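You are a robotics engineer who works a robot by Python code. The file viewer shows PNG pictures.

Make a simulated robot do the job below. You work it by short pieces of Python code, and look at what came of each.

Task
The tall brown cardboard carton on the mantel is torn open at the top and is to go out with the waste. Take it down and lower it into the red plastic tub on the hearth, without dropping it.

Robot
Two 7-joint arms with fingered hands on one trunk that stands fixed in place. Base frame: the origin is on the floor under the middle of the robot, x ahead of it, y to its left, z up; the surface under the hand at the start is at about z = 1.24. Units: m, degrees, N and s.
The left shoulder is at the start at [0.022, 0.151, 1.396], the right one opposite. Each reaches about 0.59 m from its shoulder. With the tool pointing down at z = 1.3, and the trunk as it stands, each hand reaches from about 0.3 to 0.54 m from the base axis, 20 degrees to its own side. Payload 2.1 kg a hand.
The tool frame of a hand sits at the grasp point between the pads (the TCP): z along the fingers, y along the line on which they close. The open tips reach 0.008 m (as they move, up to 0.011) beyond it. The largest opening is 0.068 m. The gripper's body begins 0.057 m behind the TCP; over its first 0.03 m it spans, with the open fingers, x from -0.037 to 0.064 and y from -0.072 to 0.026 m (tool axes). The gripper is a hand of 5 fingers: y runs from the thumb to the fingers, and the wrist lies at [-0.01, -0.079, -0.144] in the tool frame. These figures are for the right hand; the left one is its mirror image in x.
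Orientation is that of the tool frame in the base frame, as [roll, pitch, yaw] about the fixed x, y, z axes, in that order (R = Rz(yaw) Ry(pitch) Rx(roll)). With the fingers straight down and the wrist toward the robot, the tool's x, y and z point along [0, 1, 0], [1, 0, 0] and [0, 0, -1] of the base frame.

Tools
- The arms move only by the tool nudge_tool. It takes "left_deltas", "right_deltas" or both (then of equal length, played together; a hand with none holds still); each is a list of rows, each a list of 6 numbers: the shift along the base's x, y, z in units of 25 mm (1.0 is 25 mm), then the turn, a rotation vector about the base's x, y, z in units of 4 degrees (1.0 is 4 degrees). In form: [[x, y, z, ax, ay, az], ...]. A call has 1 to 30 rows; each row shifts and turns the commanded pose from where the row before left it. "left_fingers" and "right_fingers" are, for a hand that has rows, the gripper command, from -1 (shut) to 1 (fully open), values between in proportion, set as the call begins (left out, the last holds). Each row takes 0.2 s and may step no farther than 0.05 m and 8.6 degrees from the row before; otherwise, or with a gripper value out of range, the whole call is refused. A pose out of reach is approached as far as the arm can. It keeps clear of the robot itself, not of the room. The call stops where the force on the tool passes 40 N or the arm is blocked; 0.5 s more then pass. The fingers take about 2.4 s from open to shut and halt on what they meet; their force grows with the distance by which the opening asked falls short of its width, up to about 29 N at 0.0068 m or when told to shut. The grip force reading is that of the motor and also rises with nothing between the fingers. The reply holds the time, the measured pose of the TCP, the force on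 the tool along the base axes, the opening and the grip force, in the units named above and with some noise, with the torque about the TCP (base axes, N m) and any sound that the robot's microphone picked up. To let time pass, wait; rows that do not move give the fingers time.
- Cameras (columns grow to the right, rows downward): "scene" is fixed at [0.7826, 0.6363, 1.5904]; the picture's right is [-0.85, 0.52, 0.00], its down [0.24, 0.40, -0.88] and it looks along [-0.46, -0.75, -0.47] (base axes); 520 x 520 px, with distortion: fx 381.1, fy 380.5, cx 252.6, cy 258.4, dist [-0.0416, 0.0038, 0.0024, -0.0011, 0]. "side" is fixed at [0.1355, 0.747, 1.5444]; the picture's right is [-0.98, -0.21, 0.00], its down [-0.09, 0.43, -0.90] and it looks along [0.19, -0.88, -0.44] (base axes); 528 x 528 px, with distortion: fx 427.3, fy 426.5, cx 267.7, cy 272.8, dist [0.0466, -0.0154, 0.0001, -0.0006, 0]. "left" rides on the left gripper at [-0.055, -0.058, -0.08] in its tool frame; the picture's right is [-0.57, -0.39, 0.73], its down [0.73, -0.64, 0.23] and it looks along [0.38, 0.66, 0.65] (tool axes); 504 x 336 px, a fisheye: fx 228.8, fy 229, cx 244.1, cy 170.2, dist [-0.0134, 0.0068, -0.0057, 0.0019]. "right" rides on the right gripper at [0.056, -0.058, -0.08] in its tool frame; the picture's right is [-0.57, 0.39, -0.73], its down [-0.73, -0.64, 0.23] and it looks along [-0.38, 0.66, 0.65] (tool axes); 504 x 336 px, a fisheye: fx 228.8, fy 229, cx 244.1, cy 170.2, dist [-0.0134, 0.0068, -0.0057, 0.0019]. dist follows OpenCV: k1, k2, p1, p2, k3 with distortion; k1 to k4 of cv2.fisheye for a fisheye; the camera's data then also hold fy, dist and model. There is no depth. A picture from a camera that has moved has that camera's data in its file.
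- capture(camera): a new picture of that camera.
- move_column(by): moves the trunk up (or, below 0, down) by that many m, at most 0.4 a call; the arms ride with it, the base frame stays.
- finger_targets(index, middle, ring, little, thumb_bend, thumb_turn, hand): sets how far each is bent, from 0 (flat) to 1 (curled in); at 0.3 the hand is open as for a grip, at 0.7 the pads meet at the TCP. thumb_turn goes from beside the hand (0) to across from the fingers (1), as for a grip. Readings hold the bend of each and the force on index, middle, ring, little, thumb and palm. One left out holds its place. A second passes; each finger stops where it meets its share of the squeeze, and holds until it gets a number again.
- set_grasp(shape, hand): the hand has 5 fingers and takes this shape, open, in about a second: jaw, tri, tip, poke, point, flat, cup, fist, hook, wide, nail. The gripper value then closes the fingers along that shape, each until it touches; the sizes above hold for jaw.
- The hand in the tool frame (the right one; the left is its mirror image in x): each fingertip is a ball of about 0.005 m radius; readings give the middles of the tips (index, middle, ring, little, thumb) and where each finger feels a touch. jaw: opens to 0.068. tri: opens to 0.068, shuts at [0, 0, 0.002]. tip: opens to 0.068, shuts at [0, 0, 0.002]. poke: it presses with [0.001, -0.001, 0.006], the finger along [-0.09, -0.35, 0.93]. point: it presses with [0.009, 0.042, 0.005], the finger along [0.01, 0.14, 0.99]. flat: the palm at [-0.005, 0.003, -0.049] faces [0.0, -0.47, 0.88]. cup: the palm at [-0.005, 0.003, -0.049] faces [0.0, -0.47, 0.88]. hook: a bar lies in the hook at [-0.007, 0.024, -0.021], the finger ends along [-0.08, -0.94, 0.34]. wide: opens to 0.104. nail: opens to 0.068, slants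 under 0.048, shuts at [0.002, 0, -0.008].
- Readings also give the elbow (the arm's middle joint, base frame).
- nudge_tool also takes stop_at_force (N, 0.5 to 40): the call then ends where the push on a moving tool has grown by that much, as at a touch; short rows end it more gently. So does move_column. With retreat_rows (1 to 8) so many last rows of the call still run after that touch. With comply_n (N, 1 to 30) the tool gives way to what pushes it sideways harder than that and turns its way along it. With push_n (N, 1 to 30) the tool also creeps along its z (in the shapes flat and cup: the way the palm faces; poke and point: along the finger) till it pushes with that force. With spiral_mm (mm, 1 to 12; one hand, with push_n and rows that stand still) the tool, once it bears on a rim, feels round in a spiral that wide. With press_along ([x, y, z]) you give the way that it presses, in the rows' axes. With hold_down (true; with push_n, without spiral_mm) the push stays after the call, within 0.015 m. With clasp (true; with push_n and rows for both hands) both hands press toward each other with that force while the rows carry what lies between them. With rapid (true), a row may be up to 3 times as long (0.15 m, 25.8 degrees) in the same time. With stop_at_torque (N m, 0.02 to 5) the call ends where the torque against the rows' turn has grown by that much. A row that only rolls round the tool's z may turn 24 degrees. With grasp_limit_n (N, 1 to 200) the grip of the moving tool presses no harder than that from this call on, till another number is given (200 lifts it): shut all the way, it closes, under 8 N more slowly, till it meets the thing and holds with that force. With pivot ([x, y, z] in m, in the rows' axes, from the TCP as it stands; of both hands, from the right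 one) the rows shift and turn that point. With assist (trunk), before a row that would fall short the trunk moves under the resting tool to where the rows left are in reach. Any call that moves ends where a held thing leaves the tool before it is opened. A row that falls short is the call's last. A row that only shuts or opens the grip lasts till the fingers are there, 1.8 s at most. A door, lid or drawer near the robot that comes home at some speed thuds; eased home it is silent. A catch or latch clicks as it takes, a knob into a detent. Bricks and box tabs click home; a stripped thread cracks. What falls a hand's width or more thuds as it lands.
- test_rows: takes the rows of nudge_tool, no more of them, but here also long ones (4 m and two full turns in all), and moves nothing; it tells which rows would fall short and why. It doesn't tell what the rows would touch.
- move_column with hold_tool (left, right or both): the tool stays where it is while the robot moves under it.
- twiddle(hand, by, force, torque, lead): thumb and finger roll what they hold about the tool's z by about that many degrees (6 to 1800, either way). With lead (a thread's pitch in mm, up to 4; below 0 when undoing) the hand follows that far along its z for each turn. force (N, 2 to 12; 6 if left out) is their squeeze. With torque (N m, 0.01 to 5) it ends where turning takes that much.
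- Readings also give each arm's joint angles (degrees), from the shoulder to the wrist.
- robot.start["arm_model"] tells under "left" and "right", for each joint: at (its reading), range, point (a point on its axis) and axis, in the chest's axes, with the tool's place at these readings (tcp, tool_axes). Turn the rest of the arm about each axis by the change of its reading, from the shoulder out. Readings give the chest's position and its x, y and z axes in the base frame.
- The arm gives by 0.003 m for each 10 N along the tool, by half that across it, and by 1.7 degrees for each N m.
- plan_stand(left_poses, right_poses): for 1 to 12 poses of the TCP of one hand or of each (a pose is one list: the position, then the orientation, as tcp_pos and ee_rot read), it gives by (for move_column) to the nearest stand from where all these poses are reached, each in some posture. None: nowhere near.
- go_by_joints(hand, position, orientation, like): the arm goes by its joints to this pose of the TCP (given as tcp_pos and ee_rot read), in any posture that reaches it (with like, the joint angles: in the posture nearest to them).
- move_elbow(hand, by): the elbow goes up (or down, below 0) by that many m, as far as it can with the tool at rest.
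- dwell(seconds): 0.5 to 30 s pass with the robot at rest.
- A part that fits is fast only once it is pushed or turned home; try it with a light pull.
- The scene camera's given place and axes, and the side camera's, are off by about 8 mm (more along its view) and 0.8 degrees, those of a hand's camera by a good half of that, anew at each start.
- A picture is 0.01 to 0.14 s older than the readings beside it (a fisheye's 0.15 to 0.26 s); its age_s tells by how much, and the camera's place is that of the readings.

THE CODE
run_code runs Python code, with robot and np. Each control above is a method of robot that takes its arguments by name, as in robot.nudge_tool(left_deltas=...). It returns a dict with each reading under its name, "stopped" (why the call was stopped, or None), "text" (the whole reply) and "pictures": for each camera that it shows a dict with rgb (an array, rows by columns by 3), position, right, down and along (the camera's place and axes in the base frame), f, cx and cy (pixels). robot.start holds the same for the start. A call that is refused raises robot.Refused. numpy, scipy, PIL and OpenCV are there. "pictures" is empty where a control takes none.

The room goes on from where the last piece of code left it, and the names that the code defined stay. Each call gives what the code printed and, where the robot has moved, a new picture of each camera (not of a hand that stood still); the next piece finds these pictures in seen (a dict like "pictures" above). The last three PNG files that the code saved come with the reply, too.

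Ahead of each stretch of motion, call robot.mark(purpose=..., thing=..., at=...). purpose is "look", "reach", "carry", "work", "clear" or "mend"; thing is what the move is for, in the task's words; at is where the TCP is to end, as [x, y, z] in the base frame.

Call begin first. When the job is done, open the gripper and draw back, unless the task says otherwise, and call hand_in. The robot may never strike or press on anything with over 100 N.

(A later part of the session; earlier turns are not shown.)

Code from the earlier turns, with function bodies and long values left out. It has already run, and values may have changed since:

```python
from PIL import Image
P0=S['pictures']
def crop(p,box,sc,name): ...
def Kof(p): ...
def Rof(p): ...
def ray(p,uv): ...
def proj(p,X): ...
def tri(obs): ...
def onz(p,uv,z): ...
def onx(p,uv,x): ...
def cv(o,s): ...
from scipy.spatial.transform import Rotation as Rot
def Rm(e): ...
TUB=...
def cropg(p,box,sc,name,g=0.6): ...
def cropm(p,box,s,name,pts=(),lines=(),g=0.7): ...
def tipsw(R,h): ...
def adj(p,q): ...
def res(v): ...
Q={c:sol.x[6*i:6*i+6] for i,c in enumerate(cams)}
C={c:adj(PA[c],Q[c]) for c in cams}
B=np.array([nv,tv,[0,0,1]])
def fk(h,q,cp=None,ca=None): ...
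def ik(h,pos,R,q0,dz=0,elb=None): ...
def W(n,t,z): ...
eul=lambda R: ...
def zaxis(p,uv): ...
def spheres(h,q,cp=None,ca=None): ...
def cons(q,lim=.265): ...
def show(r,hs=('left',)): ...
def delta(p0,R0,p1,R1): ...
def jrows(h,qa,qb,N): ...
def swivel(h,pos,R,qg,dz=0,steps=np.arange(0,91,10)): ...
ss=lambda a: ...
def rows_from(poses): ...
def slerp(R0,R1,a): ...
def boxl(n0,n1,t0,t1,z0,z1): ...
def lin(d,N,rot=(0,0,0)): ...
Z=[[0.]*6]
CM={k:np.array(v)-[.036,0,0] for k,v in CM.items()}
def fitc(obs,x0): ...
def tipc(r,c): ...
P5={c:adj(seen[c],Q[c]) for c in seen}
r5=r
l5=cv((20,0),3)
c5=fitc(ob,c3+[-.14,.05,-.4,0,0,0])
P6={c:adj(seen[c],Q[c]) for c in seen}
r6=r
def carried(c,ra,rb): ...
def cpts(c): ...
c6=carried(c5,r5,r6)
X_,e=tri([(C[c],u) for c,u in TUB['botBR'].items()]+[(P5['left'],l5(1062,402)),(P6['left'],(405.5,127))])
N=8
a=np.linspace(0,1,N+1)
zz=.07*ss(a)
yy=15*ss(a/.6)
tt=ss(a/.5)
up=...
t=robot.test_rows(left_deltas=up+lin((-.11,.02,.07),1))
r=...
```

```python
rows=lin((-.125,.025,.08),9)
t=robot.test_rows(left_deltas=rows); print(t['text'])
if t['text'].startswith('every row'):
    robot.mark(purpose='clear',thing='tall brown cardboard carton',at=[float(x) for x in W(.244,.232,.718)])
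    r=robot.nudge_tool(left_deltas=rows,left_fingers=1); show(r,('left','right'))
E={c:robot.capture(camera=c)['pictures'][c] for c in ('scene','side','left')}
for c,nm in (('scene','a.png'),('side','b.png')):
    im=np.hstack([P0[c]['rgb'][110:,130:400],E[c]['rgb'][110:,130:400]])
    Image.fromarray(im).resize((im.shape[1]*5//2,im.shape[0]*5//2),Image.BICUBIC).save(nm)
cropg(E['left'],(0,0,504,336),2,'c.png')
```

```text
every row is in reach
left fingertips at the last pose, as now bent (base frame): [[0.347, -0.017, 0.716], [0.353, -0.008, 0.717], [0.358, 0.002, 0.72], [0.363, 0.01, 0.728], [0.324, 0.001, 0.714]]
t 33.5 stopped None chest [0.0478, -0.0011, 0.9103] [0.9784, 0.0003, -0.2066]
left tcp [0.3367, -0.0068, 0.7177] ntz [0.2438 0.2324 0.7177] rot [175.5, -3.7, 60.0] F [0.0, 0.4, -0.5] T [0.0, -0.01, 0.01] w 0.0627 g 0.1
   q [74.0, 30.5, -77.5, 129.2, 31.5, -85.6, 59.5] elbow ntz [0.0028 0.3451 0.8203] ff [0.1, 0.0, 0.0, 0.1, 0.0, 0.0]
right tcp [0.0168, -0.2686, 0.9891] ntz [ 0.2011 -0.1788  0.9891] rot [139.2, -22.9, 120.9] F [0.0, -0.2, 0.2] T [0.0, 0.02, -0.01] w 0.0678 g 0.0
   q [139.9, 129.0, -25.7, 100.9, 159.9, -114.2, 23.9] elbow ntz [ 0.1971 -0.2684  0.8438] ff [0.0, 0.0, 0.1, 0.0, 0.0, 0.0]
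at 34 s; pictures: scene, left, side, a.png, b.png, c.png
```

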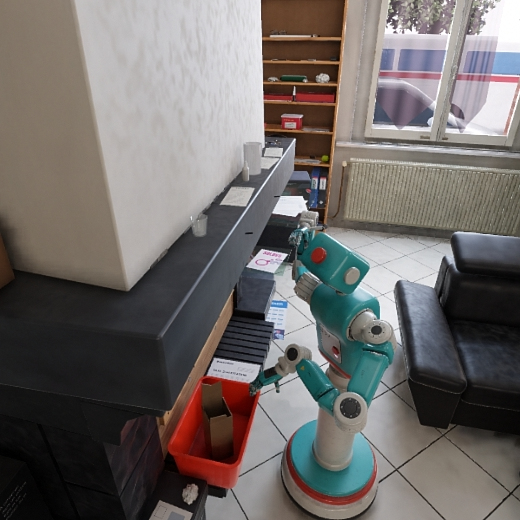

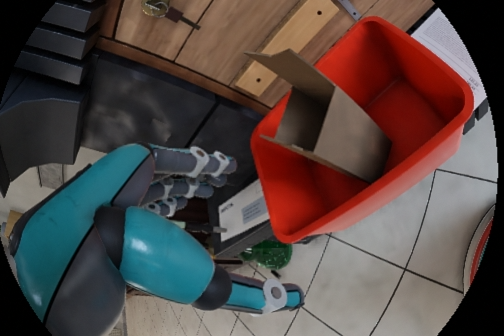

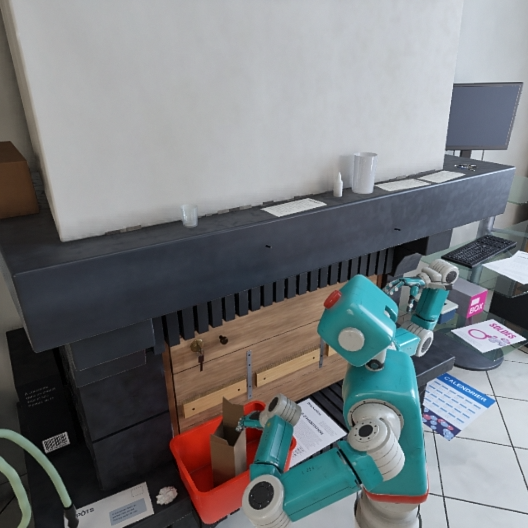

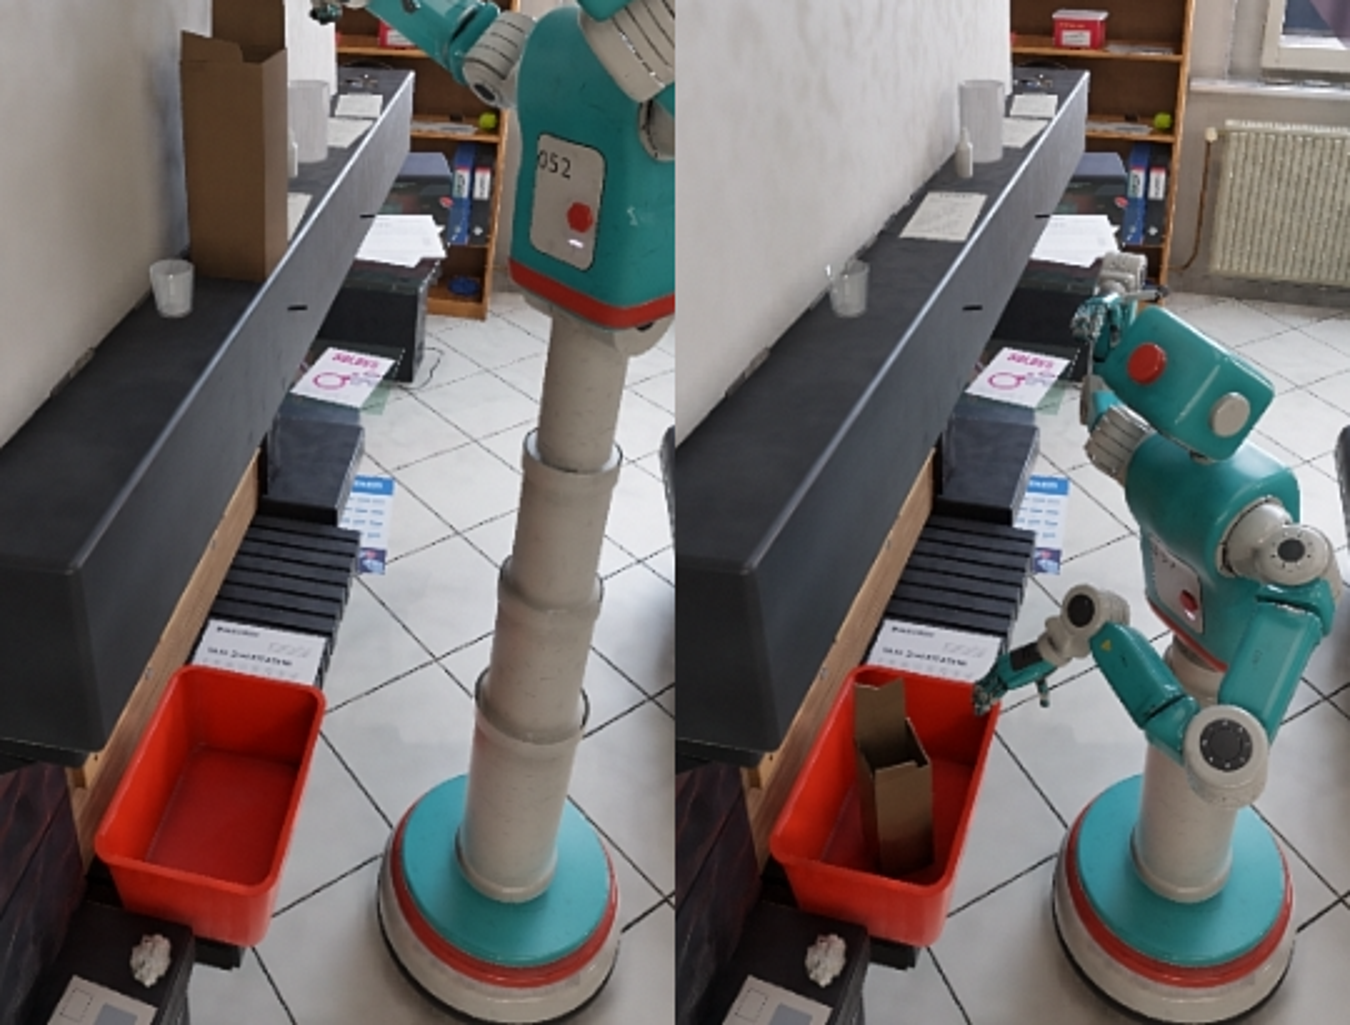

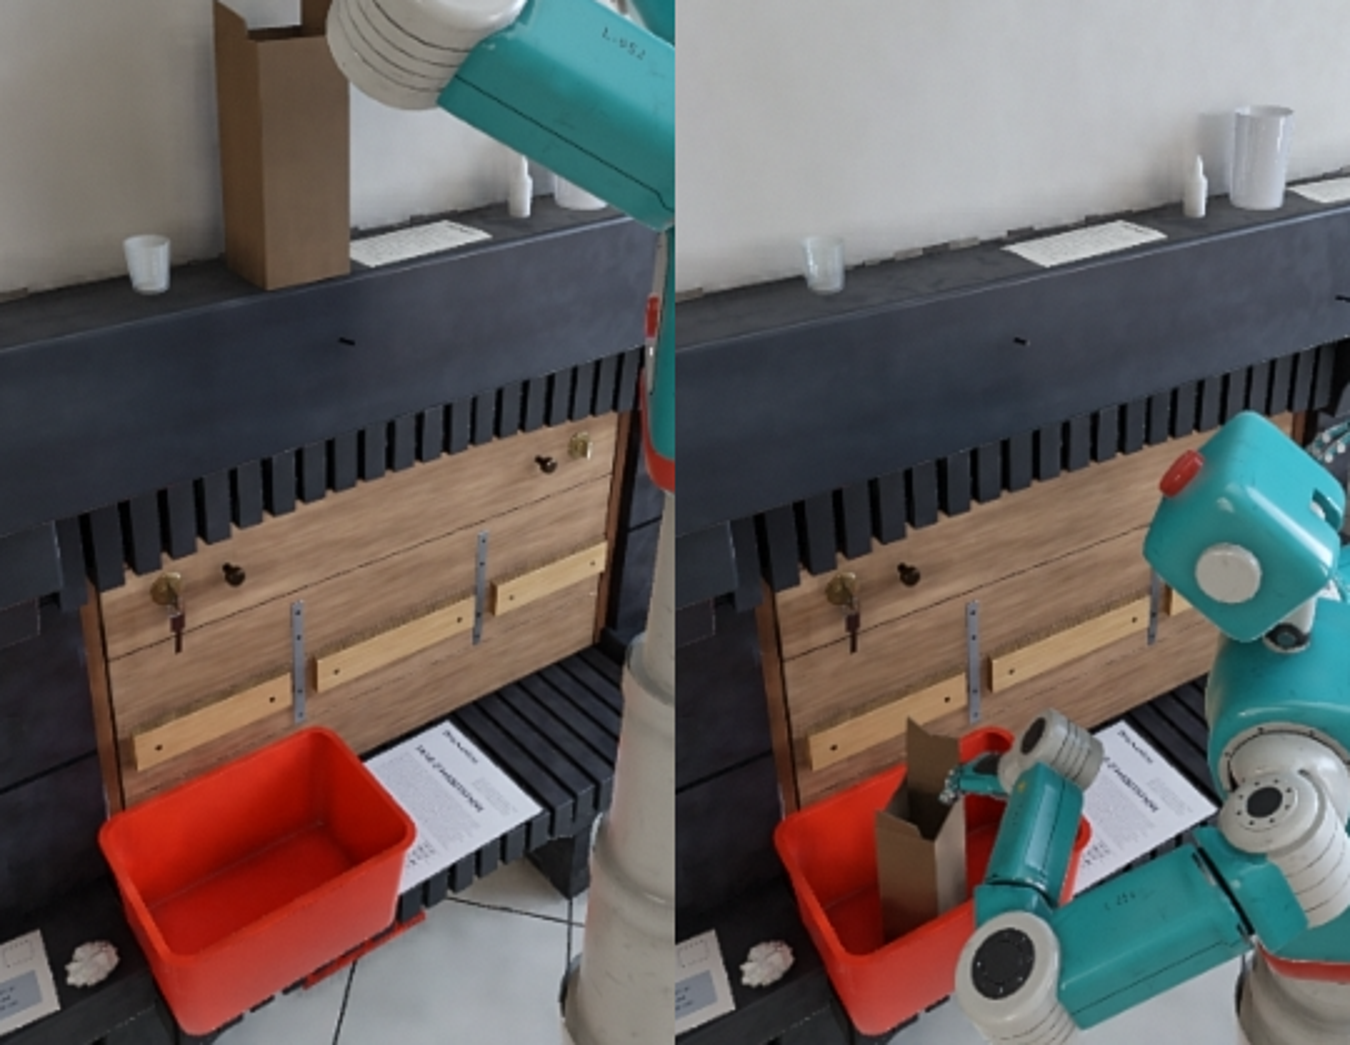

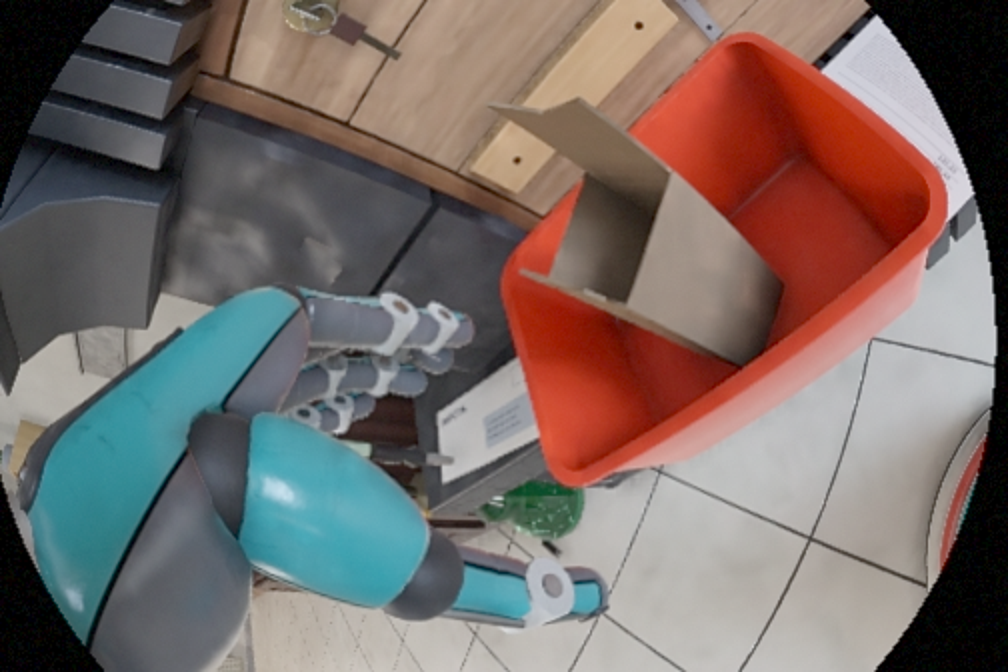

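Request:
hand_in()

```text
Handed in.
```

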